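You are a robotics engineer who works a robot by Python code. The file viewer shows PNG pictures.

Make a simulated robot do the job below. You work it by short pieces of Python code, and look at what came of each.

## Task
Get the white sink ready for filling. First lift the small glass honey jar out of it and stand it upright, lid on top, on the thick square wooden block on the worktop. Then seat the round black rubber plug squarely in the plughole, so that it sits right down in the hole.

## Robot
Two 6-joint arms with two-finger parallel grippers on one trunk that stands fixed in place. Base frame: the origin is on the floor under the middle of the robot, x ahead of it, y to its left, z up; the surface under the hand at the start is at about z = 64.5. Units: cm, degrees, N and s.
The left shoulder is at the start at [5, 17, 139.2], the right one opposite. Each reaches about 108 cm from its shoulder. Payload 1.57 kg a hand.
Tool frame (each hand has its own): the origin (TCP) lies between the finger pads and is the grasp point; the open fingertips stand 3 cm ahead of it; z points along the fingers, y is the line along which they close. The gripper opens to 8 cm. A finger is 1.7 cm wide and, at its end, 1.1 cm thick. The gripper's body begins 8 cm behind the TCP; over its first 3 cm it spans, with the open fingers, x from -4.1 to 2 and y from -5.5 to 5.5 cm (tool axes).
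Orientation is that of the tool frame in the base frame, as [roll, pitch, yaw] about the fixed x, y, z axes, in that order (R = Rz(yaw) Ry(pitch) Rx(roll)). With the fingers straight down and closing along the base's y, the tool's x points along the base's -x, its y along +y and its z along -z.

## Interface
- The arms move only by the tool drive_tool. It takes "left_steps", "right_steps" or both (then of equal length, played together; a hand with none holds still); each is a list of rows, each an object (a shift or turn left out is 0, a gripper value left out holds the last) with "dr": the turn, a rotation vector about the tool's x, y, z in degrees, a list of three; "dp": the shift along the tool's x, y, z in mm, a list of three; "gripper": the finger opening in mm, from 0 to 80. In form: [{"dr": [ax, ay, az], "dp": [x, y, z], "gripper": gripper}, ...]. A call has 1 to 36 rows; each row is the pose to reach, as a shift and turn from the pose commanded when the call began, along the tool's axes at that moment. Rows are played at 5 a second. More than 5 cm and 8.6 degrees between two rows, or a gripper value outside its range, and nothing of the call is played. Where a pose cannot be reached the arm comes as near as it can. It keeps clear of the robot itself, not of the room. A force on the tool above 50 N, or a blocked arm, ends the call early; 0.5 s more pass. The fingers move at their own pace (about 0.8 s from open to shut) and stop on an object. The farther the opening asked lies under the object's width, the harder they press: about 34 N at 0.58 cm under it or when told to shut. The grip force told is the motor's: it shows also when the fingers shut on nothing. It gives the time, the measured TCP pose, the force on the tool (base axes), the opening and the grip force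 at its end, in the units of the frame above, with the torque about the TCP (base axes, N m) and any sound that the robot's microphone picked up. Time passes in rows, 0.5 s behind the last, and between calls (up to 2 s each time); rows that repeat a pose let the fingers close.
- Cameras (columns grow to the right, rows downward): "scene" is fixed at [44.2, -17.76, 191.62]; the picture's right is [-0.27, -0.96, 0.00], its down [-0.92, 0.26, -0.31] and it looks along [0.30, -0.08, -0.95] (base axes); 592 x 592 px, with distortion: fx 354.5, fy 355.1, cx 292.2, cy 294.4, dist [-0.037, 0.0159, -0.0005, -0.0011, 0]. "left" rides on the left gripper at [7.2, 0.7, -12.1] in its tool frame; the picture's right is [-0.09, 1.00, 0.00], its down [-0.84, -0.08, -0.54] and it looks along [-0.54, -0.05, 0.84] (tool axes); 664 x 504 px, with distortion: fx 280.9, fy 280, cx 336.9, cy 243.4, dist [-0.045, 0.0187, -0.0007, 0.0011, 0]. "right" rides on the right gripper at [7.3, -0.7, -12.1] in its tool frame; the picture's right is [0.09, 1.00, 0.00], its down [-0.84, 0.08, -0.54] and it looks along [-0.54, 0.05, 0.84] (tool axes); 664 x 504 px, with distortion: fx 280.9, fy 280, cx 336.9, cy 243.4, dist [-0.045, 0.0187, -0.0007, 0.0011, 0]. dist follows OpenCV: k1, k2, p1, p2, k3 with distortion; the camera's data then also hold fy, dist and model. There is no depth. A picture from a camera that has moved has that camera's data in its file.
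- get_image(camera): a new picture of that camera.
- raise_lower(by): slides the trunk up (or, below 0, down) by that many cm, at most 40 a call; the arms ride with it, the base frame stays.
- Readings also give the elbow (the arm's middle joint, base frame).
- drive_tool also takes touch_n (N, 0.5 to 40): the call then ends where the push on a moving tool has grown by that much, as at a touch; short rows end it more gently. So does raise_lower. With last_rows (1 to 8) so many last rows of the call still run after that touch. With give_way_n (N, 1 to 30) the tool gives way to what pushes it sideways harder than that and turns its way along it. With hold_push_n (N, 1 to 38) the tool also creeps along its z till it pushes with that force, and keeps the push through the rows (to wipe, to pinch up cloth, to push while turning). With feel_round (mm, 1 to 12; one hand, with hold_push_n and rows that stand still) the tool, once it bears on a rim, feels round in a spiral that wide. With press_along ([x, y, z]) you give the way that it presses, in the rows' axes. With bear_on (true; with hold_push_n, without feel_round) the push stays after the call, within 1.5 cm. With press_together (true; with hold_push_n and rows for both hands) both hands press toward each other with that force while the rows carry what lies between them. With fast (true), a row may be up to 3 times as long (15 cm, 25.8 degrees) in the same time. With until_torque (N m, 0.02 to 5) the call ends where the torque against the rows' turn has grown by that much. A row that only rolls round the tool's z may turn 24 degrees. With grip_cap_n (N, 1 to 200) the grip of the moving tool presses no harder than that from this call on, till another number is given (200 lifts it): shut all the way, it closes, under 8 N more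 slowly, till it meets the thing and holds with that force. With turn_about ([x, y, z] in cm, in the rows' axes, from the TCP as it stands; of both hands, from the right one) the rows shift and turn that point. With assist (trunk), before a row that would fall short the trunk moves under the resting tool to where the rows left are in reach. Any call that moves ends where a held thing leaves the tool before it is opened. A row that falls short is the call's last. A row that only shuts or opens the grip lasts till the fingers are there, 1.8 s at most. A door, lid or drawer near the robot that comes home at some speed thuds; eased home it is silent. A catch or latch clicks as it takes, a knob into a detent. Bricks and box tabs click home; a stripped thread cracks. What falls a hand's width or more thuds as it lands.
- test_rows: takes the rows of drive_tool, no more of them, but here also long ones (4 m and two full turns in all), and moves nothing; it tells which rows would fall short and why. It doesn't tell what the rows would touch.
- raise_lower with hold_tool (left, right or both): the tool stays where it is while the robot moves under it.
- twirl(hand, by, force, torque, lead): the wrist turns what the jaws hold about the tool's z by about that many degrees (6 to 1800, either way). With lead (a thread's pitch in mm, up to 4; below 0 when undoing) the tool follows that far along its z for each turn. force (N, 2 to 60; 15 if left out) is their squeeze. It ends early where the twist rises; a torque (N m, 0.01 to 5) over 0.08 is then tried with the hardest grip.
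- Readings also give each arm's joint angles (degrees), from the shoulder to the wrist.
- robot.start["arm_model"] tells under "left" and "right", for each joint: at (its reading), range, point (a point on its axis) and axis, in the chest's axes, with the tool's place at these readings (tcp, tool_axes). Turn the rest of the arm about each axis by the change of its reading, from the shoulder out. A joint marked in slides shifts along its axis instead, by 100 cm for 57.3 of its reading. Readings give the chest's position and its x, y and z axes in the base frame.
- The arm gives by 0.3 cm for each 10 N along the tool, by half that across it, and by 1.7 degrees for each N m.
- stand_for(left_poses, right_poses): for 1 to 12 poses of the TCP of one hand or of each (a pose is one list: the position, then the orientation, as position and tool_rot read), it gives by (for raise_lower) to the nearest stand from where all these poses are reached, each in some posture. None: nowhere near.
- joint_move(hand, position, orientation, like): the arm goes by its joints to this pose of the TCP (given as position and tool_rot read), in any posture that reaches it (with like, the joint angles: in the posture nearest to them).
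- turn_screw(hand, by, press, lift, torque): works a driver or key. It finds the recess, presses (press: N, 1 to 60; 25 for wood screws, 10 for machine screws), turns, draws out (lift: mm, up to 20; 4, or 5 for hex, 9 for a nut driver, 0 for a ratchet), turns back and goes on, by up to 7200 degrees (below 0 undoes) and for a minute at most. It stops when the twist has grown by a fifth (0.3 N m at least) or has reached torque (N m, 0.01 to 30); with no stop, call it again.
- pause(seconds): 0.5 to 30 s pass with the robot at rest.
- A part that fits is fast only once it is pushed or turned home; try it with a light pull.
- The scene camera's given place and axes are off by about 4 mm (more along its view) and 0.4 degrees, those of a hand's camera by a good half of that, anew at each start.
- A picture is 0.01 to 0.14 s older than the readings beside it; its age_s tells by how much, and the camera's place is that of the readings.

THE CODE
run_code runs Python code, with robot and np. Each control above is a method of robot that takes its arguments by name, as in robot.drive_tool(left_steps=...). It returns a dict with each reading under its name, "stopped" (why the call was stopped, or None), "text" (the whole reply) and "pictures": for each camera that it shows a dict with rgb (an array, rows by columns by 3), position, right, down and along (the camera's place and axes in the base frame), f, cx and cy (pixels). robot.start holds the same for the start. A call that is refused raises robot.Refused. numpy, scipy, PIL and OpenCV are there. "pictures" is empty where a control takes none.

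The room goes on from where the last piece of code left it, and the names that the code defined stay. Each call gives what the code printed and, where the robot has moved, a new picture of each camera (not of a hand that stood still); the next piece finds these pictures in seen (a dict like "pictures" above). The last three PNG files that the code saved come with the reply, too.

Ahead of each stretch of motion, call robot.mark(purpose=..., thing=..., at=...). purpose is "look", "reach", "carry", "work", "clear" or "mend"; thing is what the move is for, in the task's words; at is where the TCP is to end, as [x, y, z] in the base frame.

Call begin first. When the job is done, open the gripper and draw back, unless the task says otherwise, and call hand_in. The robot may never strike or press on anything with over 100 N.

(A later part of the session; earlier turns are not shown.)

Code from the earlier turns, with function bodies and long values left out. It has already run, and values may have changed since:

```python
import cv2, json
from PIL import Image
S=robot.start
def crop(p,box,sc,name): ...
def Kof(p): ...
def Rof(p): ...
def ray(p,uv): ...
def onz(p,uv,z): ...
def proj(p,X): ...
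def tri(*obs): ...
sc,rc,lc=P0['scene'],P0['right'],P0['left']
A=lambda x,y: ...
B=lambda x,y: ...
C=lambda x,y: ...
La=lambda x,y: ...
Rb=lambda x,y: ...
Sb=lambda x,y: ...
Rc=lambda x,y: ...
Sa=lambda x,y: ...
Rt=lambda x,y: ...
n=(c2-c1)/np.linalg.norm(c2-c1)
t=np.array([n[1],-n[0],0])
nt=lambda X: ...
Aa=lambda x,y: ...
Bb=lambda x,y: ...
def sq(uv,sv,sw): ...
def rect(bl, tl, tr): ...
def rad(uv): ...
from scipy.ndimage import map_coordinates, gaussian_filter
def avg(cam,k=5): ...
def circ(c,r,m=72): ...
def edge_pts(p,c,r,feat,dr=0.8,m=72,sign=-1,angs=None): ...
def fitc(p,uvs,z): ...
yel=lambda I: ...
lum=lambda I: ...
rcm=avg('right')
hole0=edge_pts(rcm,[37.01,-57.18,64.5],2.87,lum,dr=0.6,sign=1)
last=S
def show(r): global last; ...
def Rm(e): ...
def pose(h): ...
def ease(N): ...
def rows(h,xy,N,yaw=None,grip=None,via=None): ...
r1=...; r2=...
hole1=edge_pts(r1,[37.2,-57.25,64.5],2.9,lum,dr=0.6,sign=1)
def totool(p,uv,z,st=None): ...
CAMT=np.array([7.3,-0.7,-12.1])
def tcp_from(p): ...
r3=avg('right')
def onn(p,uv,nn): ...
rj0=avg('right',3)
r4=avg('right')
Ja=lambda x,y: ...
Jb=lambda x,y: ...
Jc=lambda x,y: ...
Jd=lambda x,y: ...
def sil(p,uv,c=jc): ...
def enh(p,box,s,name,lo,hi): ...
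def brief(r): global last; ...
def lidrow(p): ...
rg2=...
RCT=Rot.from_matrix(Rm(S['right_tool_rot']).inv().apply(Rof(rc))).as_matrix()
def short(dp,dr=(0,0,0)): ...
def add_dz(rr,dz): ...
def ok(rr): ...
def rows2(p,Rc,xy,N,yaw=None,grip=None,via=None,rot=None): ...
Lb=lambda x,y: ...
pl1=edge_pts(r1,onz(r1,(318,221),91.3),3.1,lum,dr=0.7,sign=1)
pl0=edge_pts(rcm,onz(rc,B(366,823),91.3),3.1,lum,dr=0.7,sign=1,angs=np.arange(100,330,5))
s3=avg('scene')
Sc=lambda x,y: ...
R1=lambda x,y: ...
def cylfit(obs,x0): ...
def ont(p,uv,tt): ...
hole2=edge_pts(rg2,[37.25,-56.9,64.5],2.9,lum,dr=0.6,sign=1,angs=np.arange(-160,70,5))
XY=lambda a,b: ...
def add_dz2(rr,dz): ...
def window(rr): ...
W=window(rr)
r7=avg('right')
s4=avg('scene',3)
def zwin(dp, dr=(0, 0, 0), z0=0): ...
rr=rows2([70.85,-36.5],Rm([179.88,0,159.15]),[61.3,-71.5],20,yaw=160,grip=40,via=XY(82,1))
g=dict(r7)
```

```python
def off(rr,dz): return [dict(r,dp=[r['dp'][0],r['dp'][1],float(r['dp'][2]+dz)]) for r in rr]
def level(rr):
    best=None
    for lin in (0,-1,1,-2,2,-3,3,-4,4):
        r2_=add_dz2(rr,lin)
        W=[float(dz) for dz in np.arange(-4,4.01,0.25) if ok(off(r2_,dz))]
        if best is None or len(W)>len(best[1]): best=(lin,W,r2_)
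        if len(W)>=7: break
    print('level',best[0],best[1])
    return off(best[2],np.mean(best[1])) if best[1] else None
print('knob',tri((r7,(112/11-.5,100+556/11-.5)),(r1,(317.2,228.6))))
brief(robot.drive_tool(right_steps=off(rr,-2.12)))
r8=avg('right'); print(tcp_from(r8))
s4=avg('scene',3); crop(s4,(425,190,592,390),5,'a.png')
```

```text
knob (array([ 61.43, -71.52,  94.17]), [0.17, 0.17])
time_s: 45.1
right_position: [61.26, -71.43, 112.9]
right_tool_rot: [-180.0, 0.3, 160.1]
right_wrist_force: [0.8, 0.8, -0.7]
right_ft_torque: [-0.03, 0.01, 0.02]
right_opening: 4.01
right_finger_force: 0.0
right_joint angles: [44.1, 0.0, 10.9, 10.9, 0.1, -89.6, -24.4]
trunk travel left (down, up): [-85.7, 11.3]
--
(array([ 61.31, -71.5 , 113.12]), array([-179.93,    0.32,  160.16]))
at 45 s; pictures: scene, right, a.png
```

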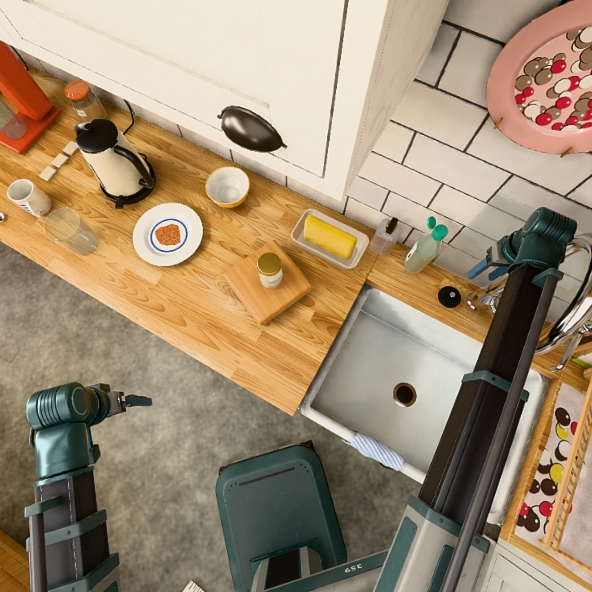

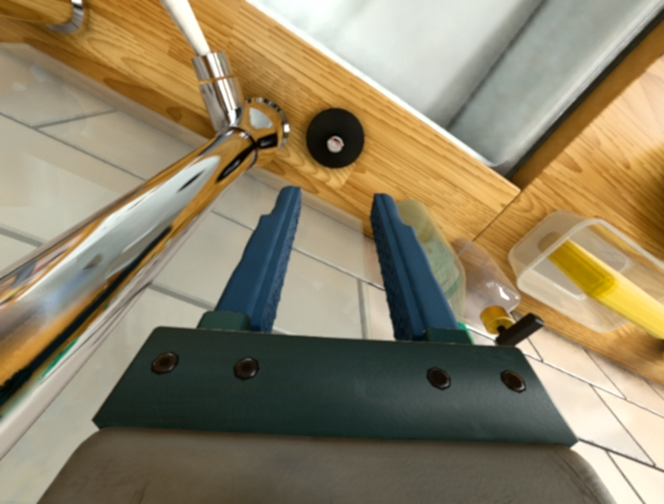

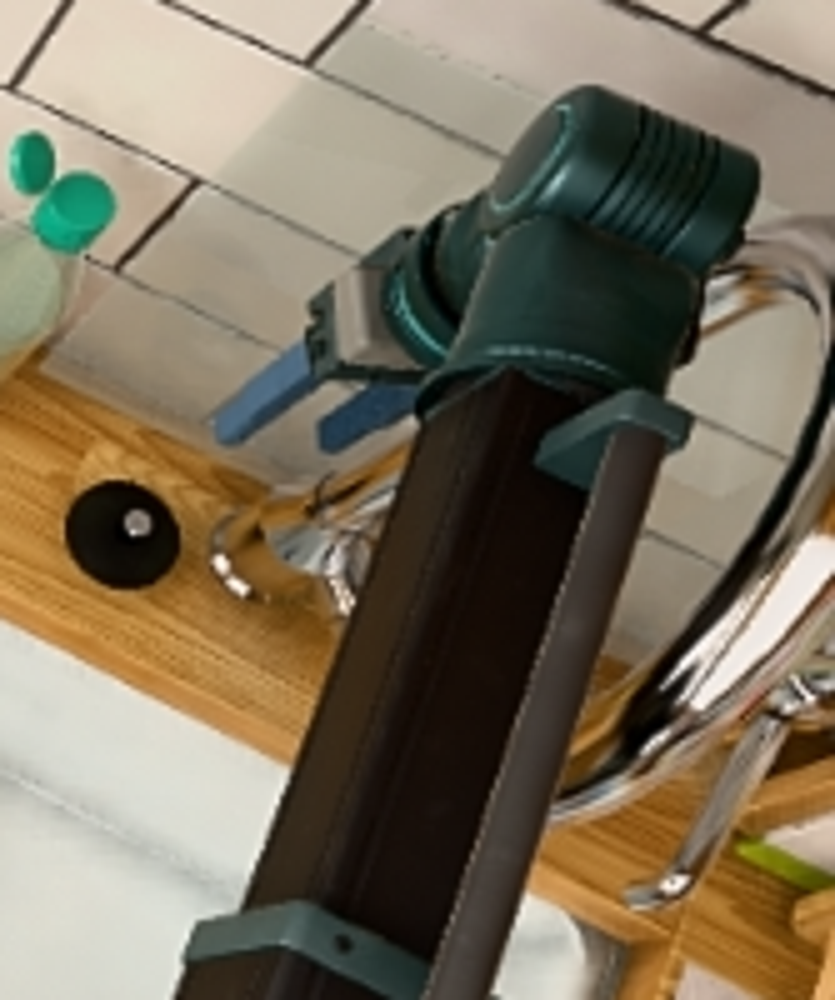

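```python
pl8=edge_pts(r8,onz(r8,(335,138),91.7),3.35,lum,dr=0.6,sign=1); kn8=edge_pts(r8,onz(r8,(335,144.5),94.2),0.9,lum,dr=0.35,sign=-1)
print(fitc(r8,pl8,91.7),fitc(r8,kn8,94.2))
brief(robot.raise_lower(by=-13.5))
r9=avg('right'); print(tcp_from(r9))
pl9=edge_pts(r9,[*fitc(r8,pl8,91.7)[0][:2],91.7],3.35,lum,dr=0.6,sign=1); kn9=edge_pts(r9,[*fitc(r8,kn8,94.2)[0][:2],94.2],0.9,lum,dr=0.4,sign=-1)
for z in (91,91.5,92,92.5): print(z,fitc(r8,pl8,z),fitc(r9,pl9,z))
g=dict(r9); g['rgb']=255*(r9['rgb']/255)**0.55
crop(g,(270,115,410,245),7,'a.png')
g=dict(r8); g['rgb']=255*(r8['rgb']/255)**0.55
crop(g,(295,100,375,180),11,'b.png')
```

```text
(array([ 61.38, -71.87,   3.37]), np.float64(0.012351847801078675)) (array([ 61.29, -71.81,   0.84]), np.float64(0.010629080755854337))
time_s: 47.2
right_position: [61.06, -71.39, 99.39]
right_tool_rot: [-179.9, 0.4, 160.1]
right_wrist_force: [-0.3, 0.0, -0.2]
right_ft_torque: [0.02, -0.01, -0.01]
right_opening: 4.01
right_finger_force: 0.0
right_joint angles: [44.1, 0.0, 10.9, 10.9, 0.1, -89.6, -24.3]
trunk travel left (down, up): [-72.2, 24.8]
--
(array([ 61.23, -71.37,  99.61]), array([-179.98,    0.34,  160.16]))
91 (array([ 61.53, -71.91,   3.44]), np.float64(0.012598122606574558)) (array([ 61.63, -71.87,   3.52]), np.float64(0.027359125829672815))
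91.5 (array([ 61.42, -71.88,   3.39]), np.float64(0.01242226243698119)) (array([ 61.45, -71.82,   3.44]), np.float64(0.026794376842451673))
92 (array([ 61.31, -71.85,   3.34]), np.float64(0.012246147339728175)) (array([ 61.27, -71.76,   3.35]), np.float64(0.026223776635350138))
92.5 (array([ 61.21, -71.81,   3.29]), np.float64(0.01206977638291895)) (array([ 61.08, -71.7 ,   3.27]), np.float64(0.02564709001599308))
at 47 s; pictures: scene, right, left, a.png, b.png
```

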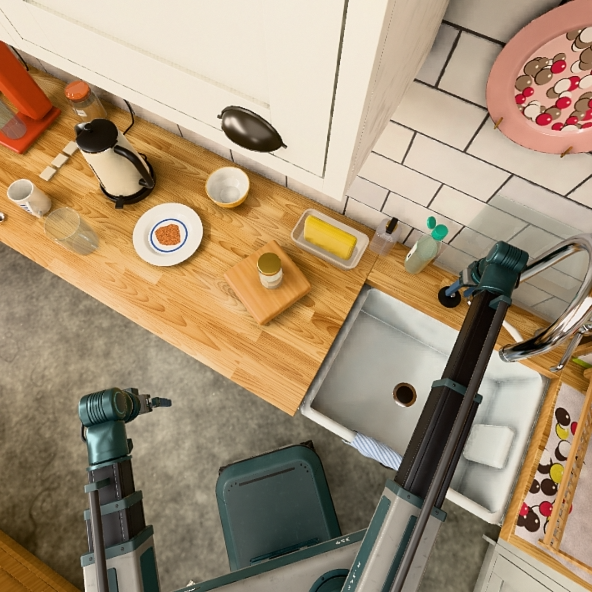

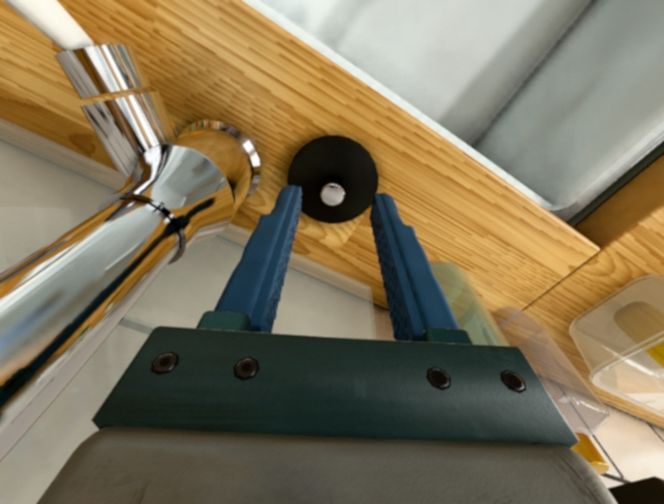

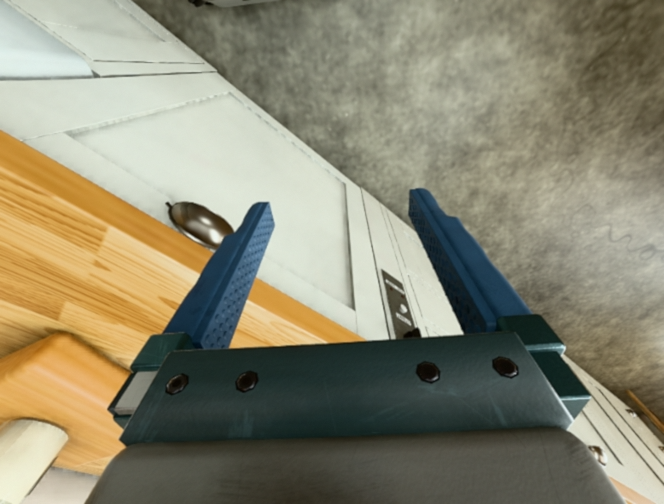

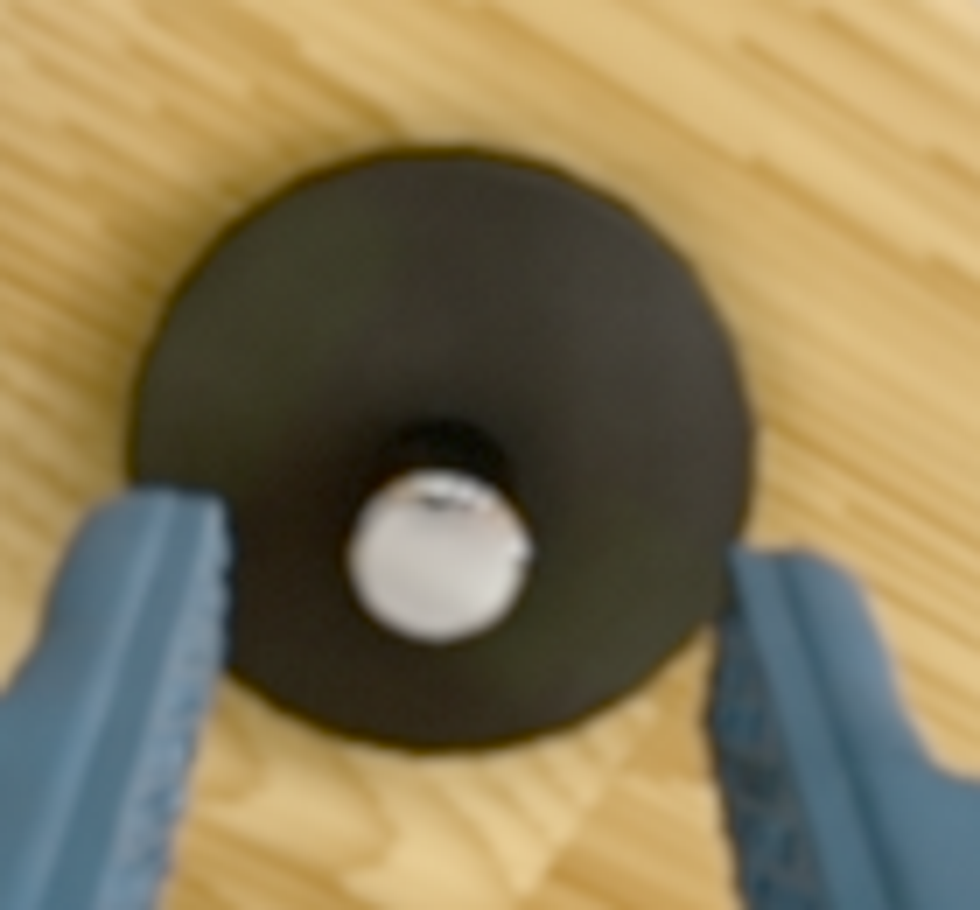

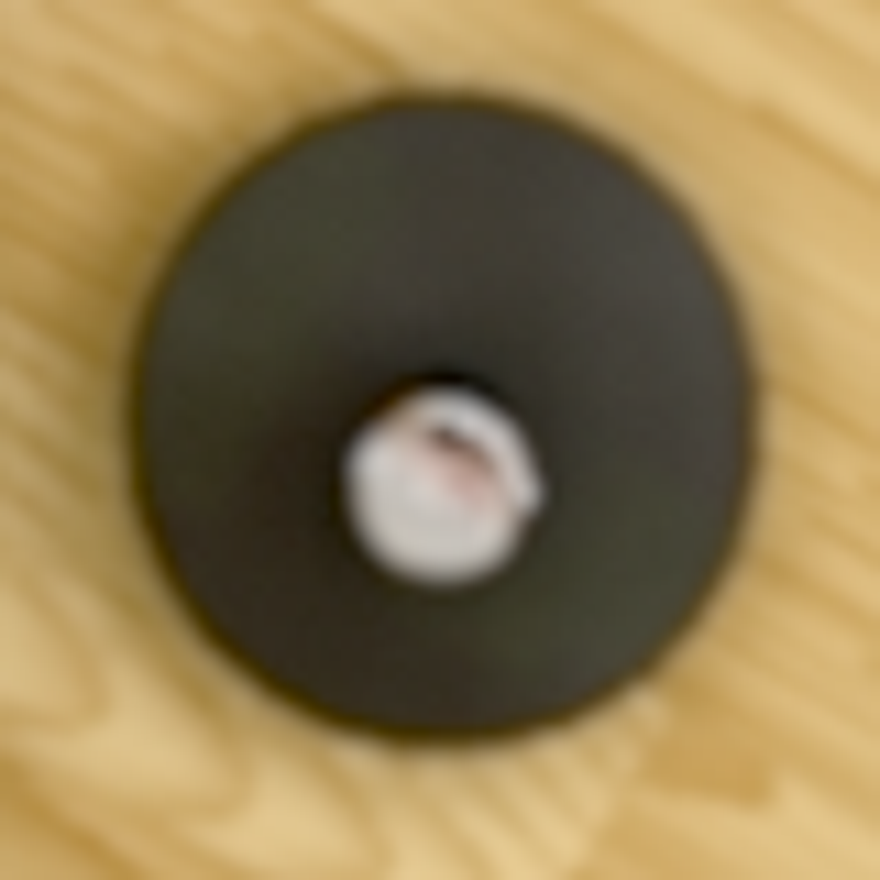

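```python
for z in (93.5,94,94.5,95): print(z,fitc(r8,kn8,z)[0],fitc(r9,kn9,z)[0],onz(r7,(112/11-.5,100+556/11-.5),z))
pl7=edge_pts(r7,[61.35,-71.7,91.7],3.35,lum,dr=0.9,sign=1); pl7=pl7[pl7[:,0]>3]
for z in (91,91.5,92): print(z,fitc(r7,pl7,z))
# overlay on side view
def overlay(p,box,s,curves,name,gam=1):
    im=Image.fromarray((255*(np.asarray(p['rgb'],float)/255)**gam).astype(np.uint8)).crop(box); im=np.array(im.resize((int(im.width*s),int(im.height*s)),Image.BICUBIC))
    for X,col in curves:
        for q in (proj(p,X)+.5-box[:2])*s: cv2.circle(im,(int(q[0]),int(q[1])),2,col,-1)
    Image.fromarray(im).save(name)
# hole: far edges along +n seen from several heights
hc=np.array([37.25,-56.95,0])
def prof(p):
    rs=np.linspace(1.5,6,226); uv=proj(p,hc+[0,0,64.5]+rs[:,None]*n); I=np.asarray(p['rgb'],float)
    val=uv[:,1]>0.5
    R_=map_coordinates(I[...,0],[uv[:,1],uv[:,0]],order=3,mode='nearest');B_=map_coordinates(I[...,2],[uv[:,1],uv[:,0]],order=3,mode='nearest')
    i=np.argmax(np.gradient(R_)*val*(rs<3.5)); j=np.argmax(np.gradient(B_)*val*(rs>3.5))
    d=hc+[0,0,64.5]+3.5*n-p['position']
    return round(rs[i],2),round(rs[j],2),'slope',round(d@n/-d[2],3),'first visible',round(rs[np.argmax(val)],2)
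for nm,p in (('rcm',rcm),('r1',r1),('rg2',rg2),('r2',r2),('r4',r4),('r3',r3),('rj0',rj0),('scene',s3)): print(nm,prof(p))
crop(r2,(230,0,325,45),10,'a.png');crop(r4,(195,0,305,45),9,'b.png')
```

```text
93.5 [ 61.45 -71.86   0.86] [ 61.52 -71.82   0.84] [ 61.5  -72.49  93.5 ]
94 [ 61.33 -71.83   0.84] [ 61.32 -71.76   0.81] [ 61.54 -71.9   94.  ]
94.5 [ 61.22 -71.79   0.83] [ 61.11 -71.7    0.79] [ 61.57 -71.3   94.5 ]
95 [ 61.1  -71.76   0.82] [ 60.9  -71.63   0.77] [ 61.61 -70.71  95.  ]
91 (array([ 61.54, -72.43,   3.42]), np.float64(0.03394822380080553))
91.5 (array([ 61.57, -71.88,   3.38]), np.float64(0.03371804225542929))
92 (array([ 61.61, -71.33,   3.33]), np.float64(0.03348447665393106))
rcm (np.float64(3.1), np.float64(4.3), 'slope', np.float64(0.024), 'first visible', np.float64(1.5))
r1 (np.float64(2.76), np.float64(3.94), 'slope', np.float64(-0.052), 'first visible', np.float64(1.5))
rg2 (np.float64(3.02), np.float64(4.24), 'slope', np.float64(-0.055), 'first visible', np.float64(1.5))
r2 (np.float64(2.76), np.float64(3.96), 'slope', np.float64(-0.084), 'first visible', np.float64(1.5))
r4 (np.float64(2.9), np.float64(4.08), 'slope', np.float64(-0.091), 'first visible', np.float64(2.18))
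r3 (np.float64(2.9), np.float64(4.1), 'slope', np.float64(-0.098), 'first visible', np.float64(2.6))
rj0 (np.float64(1.5), np.float64(4.12), 'slope', np.float64(-0.142), 'first visible', np.float64(3.88))
scene (np.float64(3.2), np.float64(4.46), 'slope', np.float64(0.207), 'first visible', np.float64(1.5))
at 47 s; pictures: a.png, b.png
```

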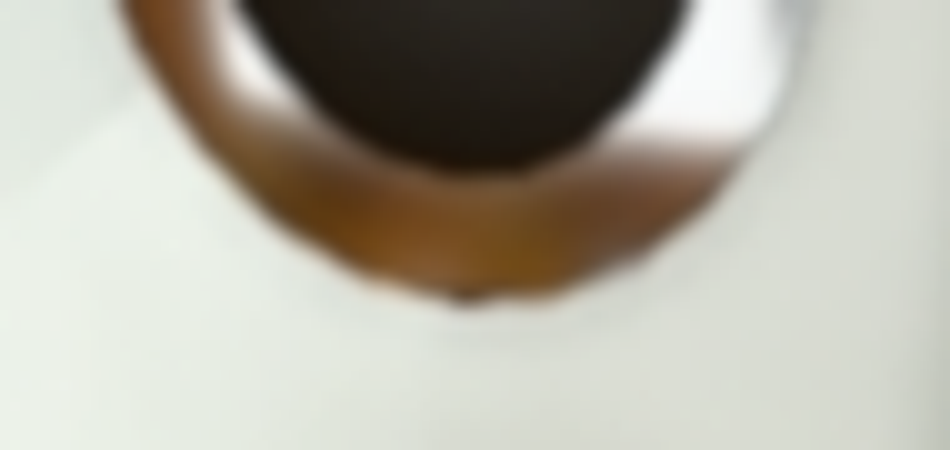

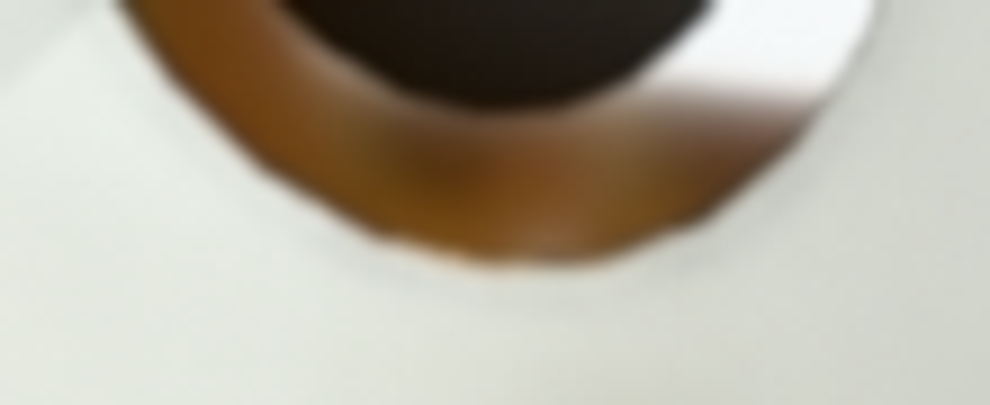

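```python
TC=dict(rc); TC.update(position=CAMT.copy(),right=RCT[0],down=RCT[1],along=RCT[2])
tips=np.array([onz(TC,q,3.0) for q in ((264.3,183.7),(265.9,209.1),(408.3,195.6),(402.6,220.3))]); print(tips,tips.mean(0))
DC=-tips.mean(0)*[1,1,0]; TC['position']=CAMT+DC
def fix(p):
    q=dict(p); q['position']=p['position']+Rof(p).T@RCT@DC; return q
T9=tcp_from(r9); kn=fitc(fix(r9),kn9,94.1)[0]; print('knob',kn,'plug',fitc(fix(r9),pl9,91.7)[0],fitc(fix(r7),pl7,91.7)[0],fitc(fix(r1),pl1,91.7)[0],fitc(fix(rcm),pl0,91.7)[0])
print('hole',fitc(fix(rcm),hole0,64.5)[0],fitc(fix(r1),hole1,64.5)[0],fitc(fix(rg2),hole2,64.5)[0])
rr=level(rows2(T9[0],Rm(T9[1]),kn[:2],3,yaw=160)); print(rr)
robot.mark(purpose='reach',thing='round black rubber plug',at=[float(kn[0]),float(kn[1]),95.4])
brief(robot.drive_tool(right_steps=rr))
brief(robot.raise_lower(by=-4.15))
r10=avg('right'); print(tcp_from(r10))
g=dict(r10); g['rgb']=255*(r10['rgb']/255)**0.55
crop(g,(260,135,420,285),6,'a.png')
```

```text
[[ 1.21 -4.27  3.  ]
 [-0.39 -4.25  3.  ]
 [ 1.25  3.99  3.  ]
 [-0.38  4.01  3.  ]] [ 0.42 -0.13  3.  ]
knob [ 61.72 -71.77   0.81] plug [ 61.82 -71.82   3.41] [ 62.03 -71.69   3.36] [ 61.77 -71.74   3.41] [ 61.8  -71.79   3.5 ]
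hole [ 37.64 -57.12   2.91] [ 37.69 -56.91   2.91] [ 37.75 -57.21   2.9 ]
level 0 [-2.0, -1.75, -1.5, -1.25, -1.0, -0.75, -0.5, -0.25, 0.0, 0.25, 0.5, 0.75, 1.0, 1.25, 1.5, 1.75, 2.0, 2.25, 2.5]
[{'dp': [-1.5480782658962076, -0.5580003373992432, 0.25924123995432], 'dr': [-0.0045851387972616715, 0.08698181358030206, 0.042364939287528845]}, {'dp': [-4.423080759703449, -1.5942866782835523, 0.27640354272662865], 'dr': [-0.013100396563604774, 0.2485194673722916, 0.12104268367865384]}, {'dp': [-5.971159025599658, -2.1522870156827962, 0.28564478268094873], 'dr': [-0.017685535360866447, 0.3355012809525937, 0.1634076229661827]}]
time_s: 48.6
right_position: [61.65, -71.88, 99.41]
right_tool_rot: [-180.0, -0.3, 160.2]
right_wrist_force: [-0.3, 0.1, -0.1]
right_ft_torque: [0.01, -0.01, 0.0]
right_opening: 4.01
right_finger_force: 0.0
right_joint angles: [44.1, 0.0, 11.1, 11.1, -0.2, -90.1, -24.3]
trunk travel left (down, up): [-72.2, 24.8]
--
time_s: 49.8
right_position: [61.6, -71.67, 95.33]
right_tool_rot: [179.9, -0.2, 160.2]
right_wrist_force: [-0.3, -1.7, 0.0]
right_ft_torque: [0.0, 0.03, 0.01]
right_opening: 4.01
right_finger_force: 0.1
right_joint angles: [44.1, 0.0, 11.1, 11.1, -0.1, -90.1, -24.3]
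trunk travel left (down, up): [-68.0, 29.0]
--
(array([ 61.67, -72.  ,  95.33]), array([-179.91,   -0.24,  160.21]))
at 50 s; pictures: scene, right, left, a.png
```

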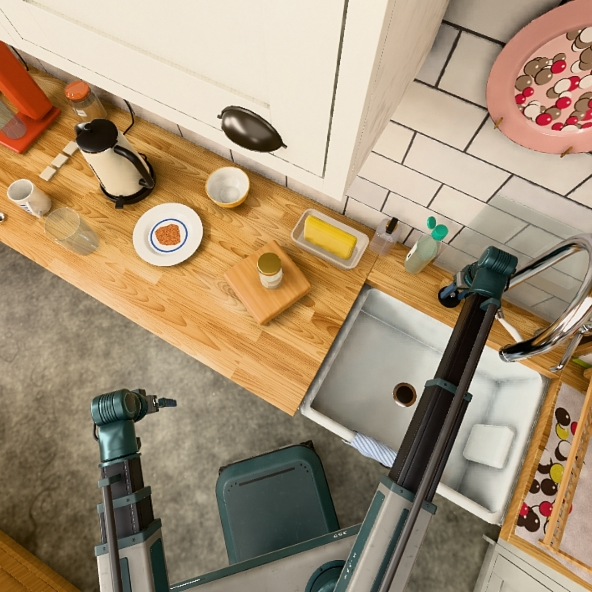

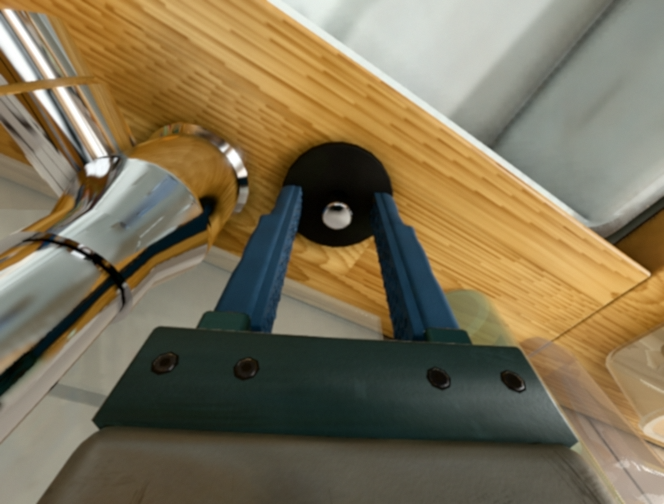

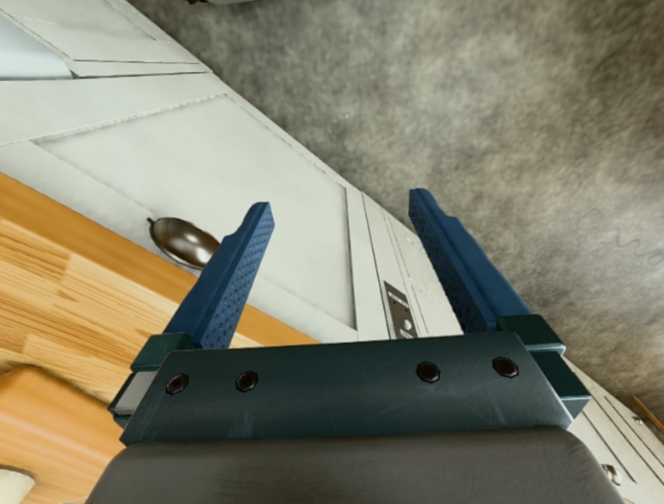

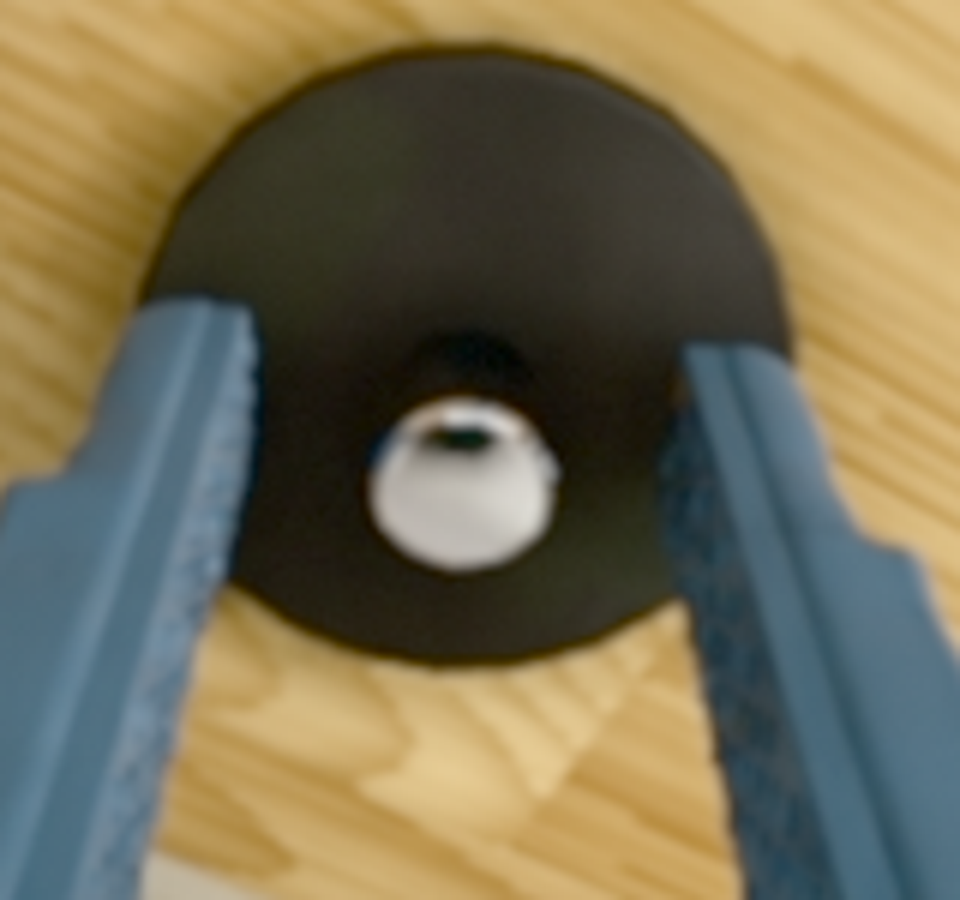

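```python
def tc(p): q=dict(TC); q['rgb']=p['rgb']; return q
ANG=np.r_[np.arange(-60,61,4),np.arange(145,216,4)]
def plug_in_tool(p,zs=(3.2,3.6,4.0),ang=ANG):
    q=tc(p); e=edge_pts(q,[0,0,3.6],3.38,lum,dr=0.6,sign=1,angs=ang)
    return [(z,*fitc(q,e,z)) for z in zs]
print(plug_in_tool(r10), onz(TC,(260+462/6-.5,135+487/6-.5),1.25))
brief(robot.drive_tool(right_steps=[{'gripper':0}]*3))
r11=avg('right',3); print(tcp_from(r11),plug_in_tool(r11))
if 1.0<last['right_opening']<2.2 and not last['stopped']:
    robot.mark(purpose='carry',thing='round black rubber plug',at=[37.7,-57.1,69])
    brief(robot.raise_lower(by=3))
    r12=avg('right',3); print(tcp_from(r12),plug_in_tool(r12))
    g=dict(r12); g['rgb']=255*(r12['rgb']/255)**0.55
    crop(g,(260,135,420,285),6,'a.png')
```

```text
[(3.2, array([0.09, 0.02, 3.32]), np.float64(0.016043559845259292)), (3.6, array([-0.09,  0.03,  3.41]), np.float64(0.016505763186890565)), (4.0, array([-0.26,  0.05,  3.49]), np.float64(0.016969347199819573))] [0.03 0.03 1.25]
time_s: 50.9
right_position: [61.61, -71.86, 95.46]
right_tool_rot: [179.9, -0.3, 160.2]
right_wrist_force: [0.8, 0.0, 0.9]
right_mean force: [0.08, 0.19, 0.25]
right_ft_torque: [-0.01, 0.02, -0.04]
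right_opening: 1.47
right_finger_force: 34.2
right_joint angles: [44.1, 0.0, 11.1, 11.1, -0.2, -90.2, -24.3]
trunk travel left (down, up): [-68.0, 29.0]
--
(array([ 61.8 , -71.9 ,  95.44]), array([-179.95,   -0.5 ,  160.17])) [(3.2, array([ 0.14, -0.04,  3.32]), np.float64(0.024170270672231098)), (3.6, array([-0.04, -0.03,  3.4 ]), np.float64(0.024900481382578388)), (4.0, array([-0.21, -0.01,  3.49]), np.float64(0.025638527523729415))]
time_s: 51.9
right_position: [61.69, -71.97, 98.31]
right_tool_rot: [179.9, -0.3, 160.2]
right_wrist_force: [0.1, -0.7, 0.3]
right_ft_torque: [0.01, 0.02, 0.02]
right_opening: 1.47
right_finger_force: 34.3
right_joint angles: [44.1, 0.0, 11.1, 11.1, -0.1, -90.2, -24.3]
trunk travel left (down, up): [-71.0, 26.0]
--
(array([ 61.8 , -71.99,  98.51]), array([179.98,  -0.38, 160.11])) [(3.2, array([ 0.15, -0.04,  3.31]), np.float64(0.02402033601284126)), (3.6, array([-0.03, -0.03,  3.39]), np.float64(0.024539443173561715)), (4.0, array([-0.21, -0.01,  3.48]), np.float64(0.025052430335902542))]
at 52 s; pictures: scene, right, left, a.png
```

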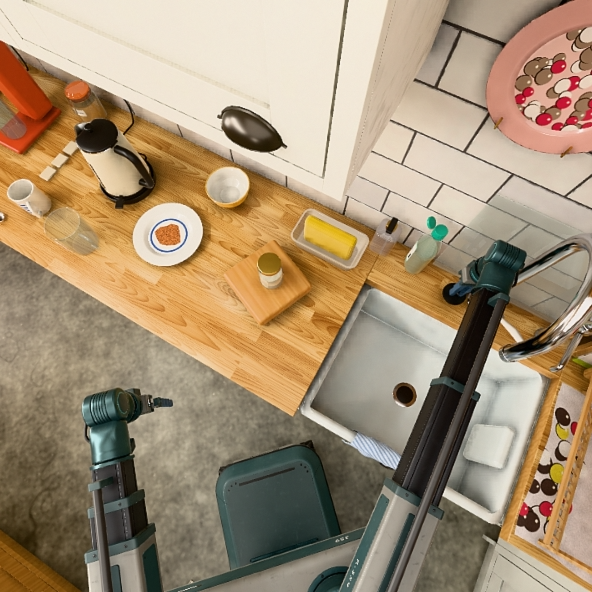

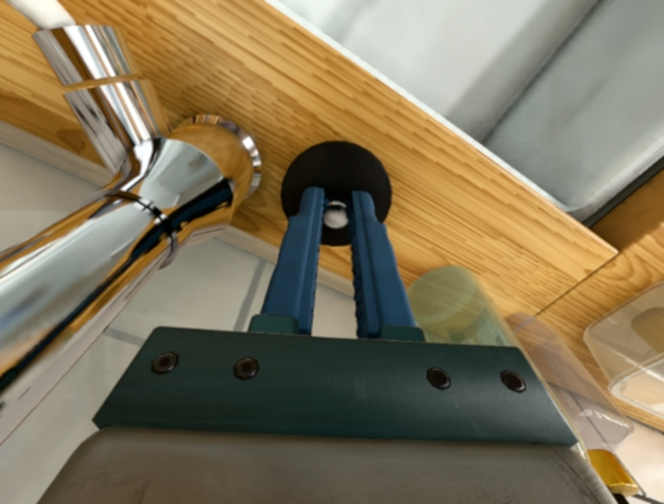

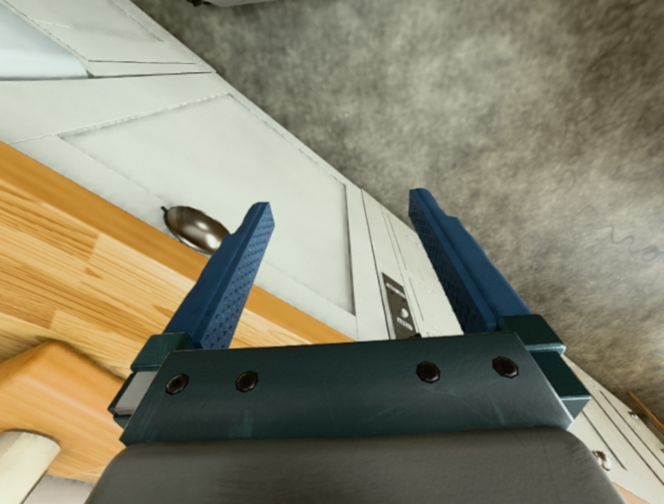

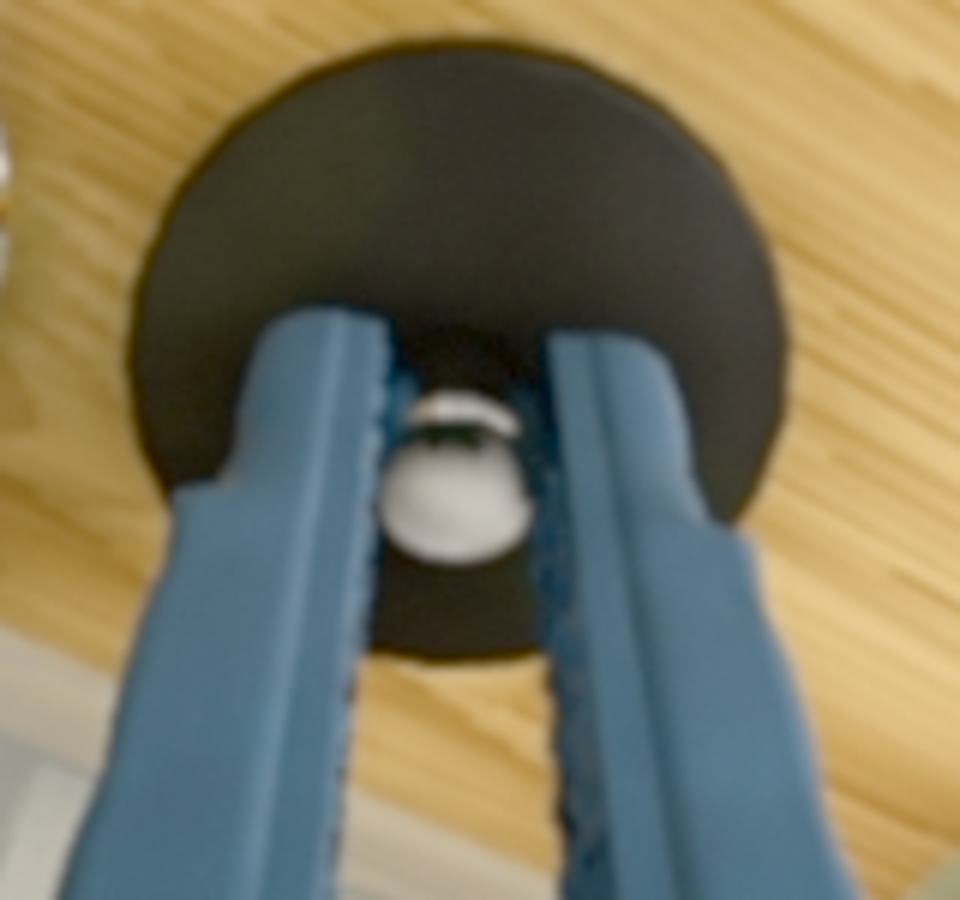

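```python
T=tcp_from(r12)
rr=level(rows2(T[0],Rm([180,-0.05,160.1]),XY(67.3,7.8),14,rot=Rm([180,-0.05,160.1])))
if rr:
    brief(robot.drive_tool(right_steps=rr))
    if nt(np.array(last['right_position']))[0]<78:
        brief(robot.raise_lower(by=-23.5))
    r13=avg('right'); print(tcp_from(r13),plug_in_tool(r13))
```

```text
level 0 [-1.0, -0.75, -0.5, -0.25, 0.0, 0.25, 0.5, 0.75, 1.0, 1.25]
time_s: 54.0
right_position: [50.13, -60.98, 98.3]
right_tool_rot: [179.9, -0.3, 160.2]
right_wrist_force: [-0.2, -0.6, 0.2]
right_ft_torque: [-0.03, -0.02, -0.03]
right_opening: 1.47
right_finger_force: 34.1
right_joint angles: [44.2, 0.0, 6.6, 6.6, -0.1, -90.2, -24.4]
right hand out of reach, approached as far as the arm can: row 8 (row 8: the arm can't take that pose from this posture; short by 1.1 cm and 0.0 degrees)
trunk travel left (down, up): [-71.0, 26.0]
--
(array([ 50.31, -61.06,  98.49]), array([179.96,  -0.45, 160.1 ])) [(3.2, array([ 0.14, -0.04,  3.31]), np.float64(0.023628587379370902)), (3.6, array([-0.04, -0.02,  3.39]), np.float64(0.024230249765826883)), (4.0, array([-0.21, -0.01,  3.48]), np.float64(0.024827771453680647))]
at 54 s; pictures: scene, right
```

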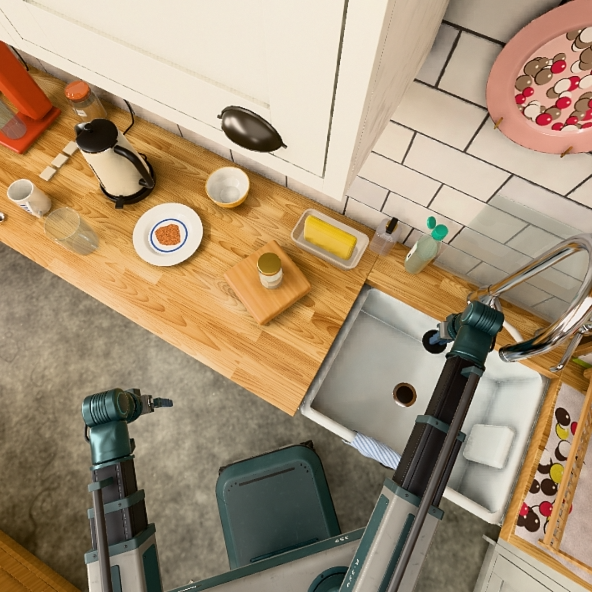

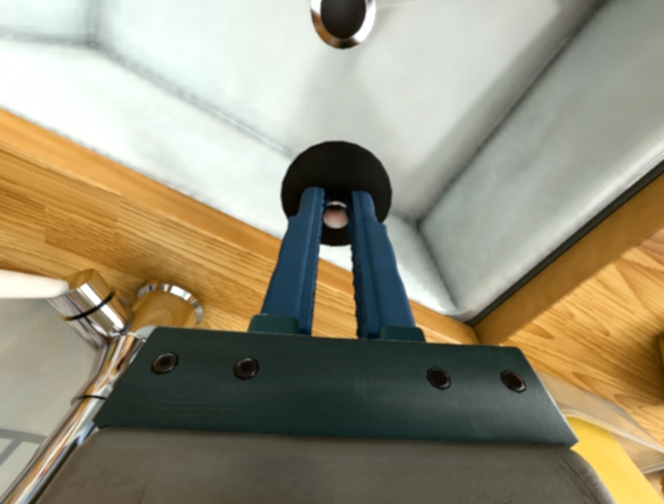

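```python
hole3=edge_pts(fix(r13),[37.7,-57.1,64.5],2.9,lum,dr=0.6,sign=1); hole3=hole3[hole3[:,1]>3]
print('hole',fitc(fix(r13),hole3,64.5))
brief(robot.raise_lower(by=-21))
r14=avg('right'); T=tcp_from(r14); print(T)
hole4=edge_pts(fix(r14),[37.7,-57.1,64.5],2.9,lum,dr=0.6,sign=1); hole4=hole4[hole4[:,1]>3]
for z in (63.5,64,64.5,65): print(z,fitc(fix(r13),hole3,z),fitc(fix(r14),hole4,z))
crop(r14,(270,0,420,110),7,'a.png')
```

```text
hole (array([ 37.71, -56.98,   2.93]), np.float64(0.009300403293611925))
time_s: 56.9
right_position: [50.09, -60.94, 77.33]
right_tool_rot: [179.9, -0.3, 160.2]
right_wrist_force: [-0.5, -0.7, 0.0]
right_ft_torque: [0.01, 0.0, -0.02]
right_opening: 1.47
right_finger_force: 34.5
right_joint angles: [44.2, 0.0, 6.6, 6.6, -0.1, -90.2, -24.3]
trunk travel left (down, up): [-50.0, 47.0]
--
(array([ 50.3, -61. ,  77.4]), array([179.88,  -0.41, 160.24]))
63.5 (array([ 37.58, -56.93,   3.  ]), np.float64(0.009477502426583406)) (array([ 37.43, -56.85,   3.18]), np.float64(0.006000498084506312))
64 (array([ 37.65, -56.95,   2.97]), np.float64(0.00938903084628695)) (array([ 37.55, -56.89,   3.12]), np.float64(0.005860857317646406))
64.5 (array([ 37.71, -56.98,   2.93]), np.float64(0.009300403293611925)) (array([ 37.67, -56.94,   3.06]), np.float64(0.005720273173267287))
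65 (array([ 37.78, -57.  ,   2.9 ]), np.float64(0.00921161666464787)) (array([ 37.79, -56.99,   3.  ]), np.float64(0.005578681808120045))
at 57 s; pictures: scene, right, left, a.png
```

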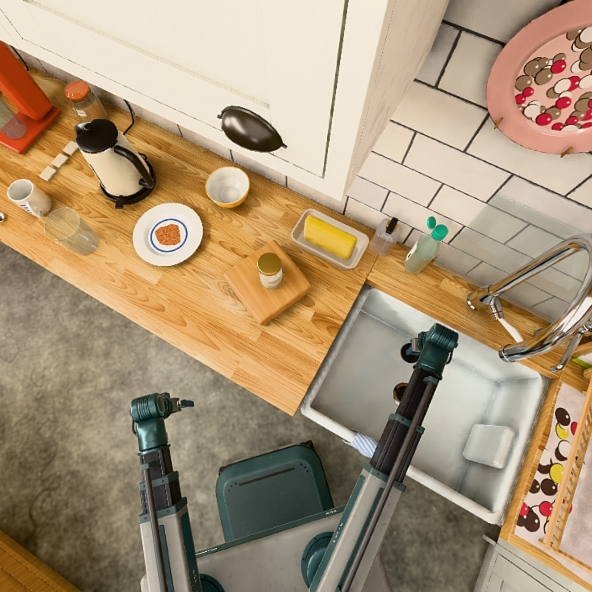

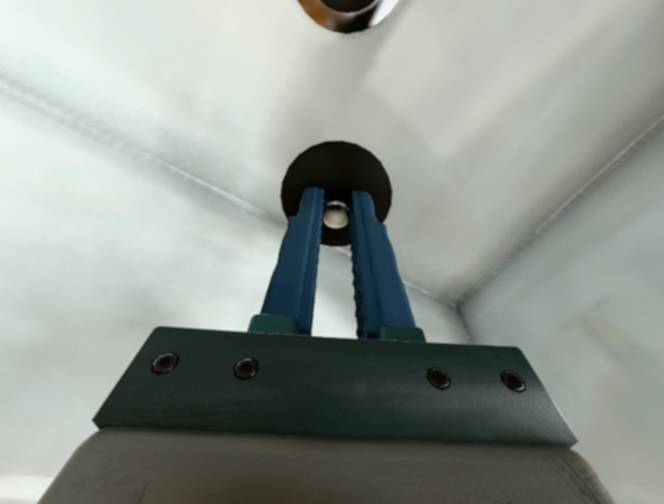

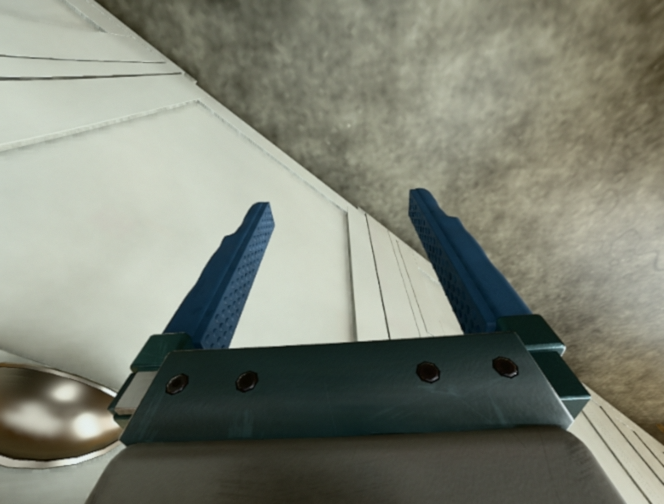

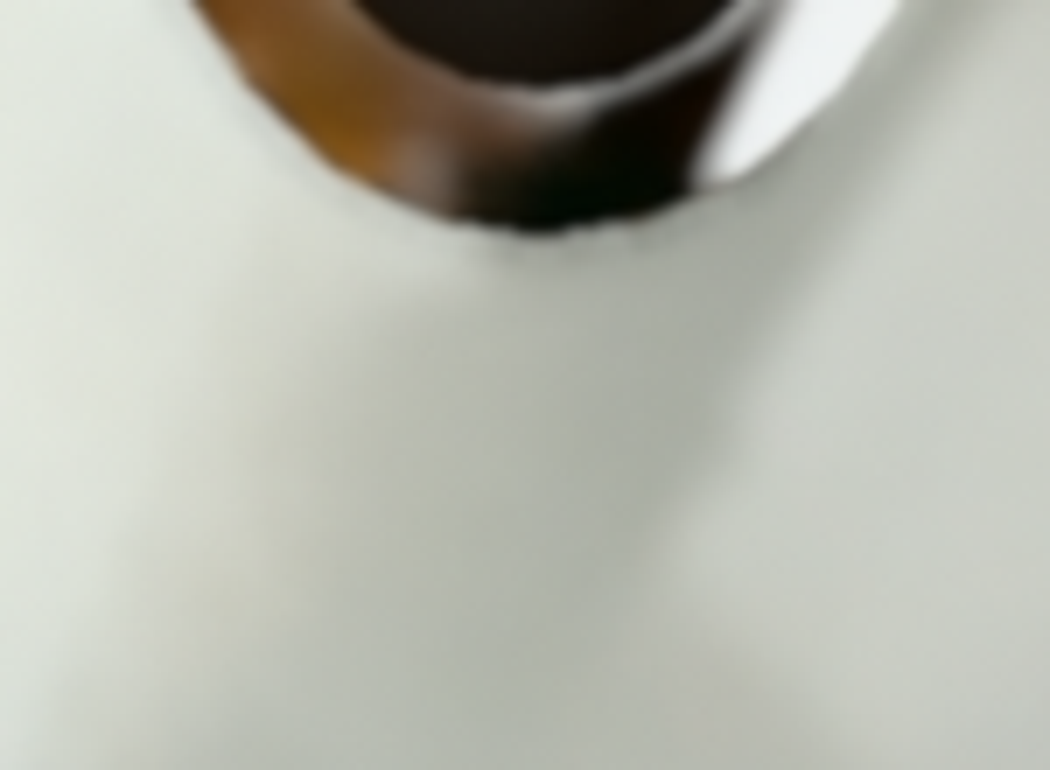

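```python
def ease(N):
    k=max(1,min(3,N//3)); v=np.minimum(1,np.minimum(np.arange(1,N+1),np.arange(N,0,-1))/(k+1)); return np.cumsum(v)/v.sum()
rr=level(rows2(T[0],Rm([179.95,-0.2,160.15]),[37.75,-57.0],16))
if rr:
    brief(robot.drive_tool(right_steps=rr))
    r15=avg('right'); T=tcp_from(r15); print(T,plug_in_tool(r15))
    overlay(fix(r15),(260,90,420,260),6,[(circ([37.75,-57,64.5],2.92),(255,0,0)),(circ([37.75,-57,64.5],4.12),(0,0,255))],'a.png',0.7)
```

```text
level 0 [-1.25, -1.0, -0.75, -0.5, -0.25, 0.0, 0.25, 0.5, 0.75, 1.0, 1.25, 1.5, 1.75]
time_s: 60.5
right_position: [37.69, -56.94, 77.42]
right_tool_rot: [179.9, -0.3, 160.2]
right_wrist_force: [-0.7, -0.3, -0.8]
right_ft_torque: [0.02, -0.03, 0.0]
right_opening: 1.47
right_finger_force: 33.8
right_joint angles: [50.7, 0.0, 3.3, 3.3, -0.1, -90.2, -30.9]
trunk travel left (down, up): [-50.0, 47.0]
--
(array([ 37.87, -56.9 ,  77.47]), array([-179.97,   -0.39,  160.24])) [(3.2, array([ 0.21, -0.26,  3.41]), np.float64(0.08442658213480625)), (3.6, array([ 0.03, -0.25,  3.5 ]), np.float64(0.08704603479011386)), (4.0, array([-0.14, -0.24,  3.59]), np.float64(0.0896922247479992))]
at 61 s; pictures: scene, right, a.png
```

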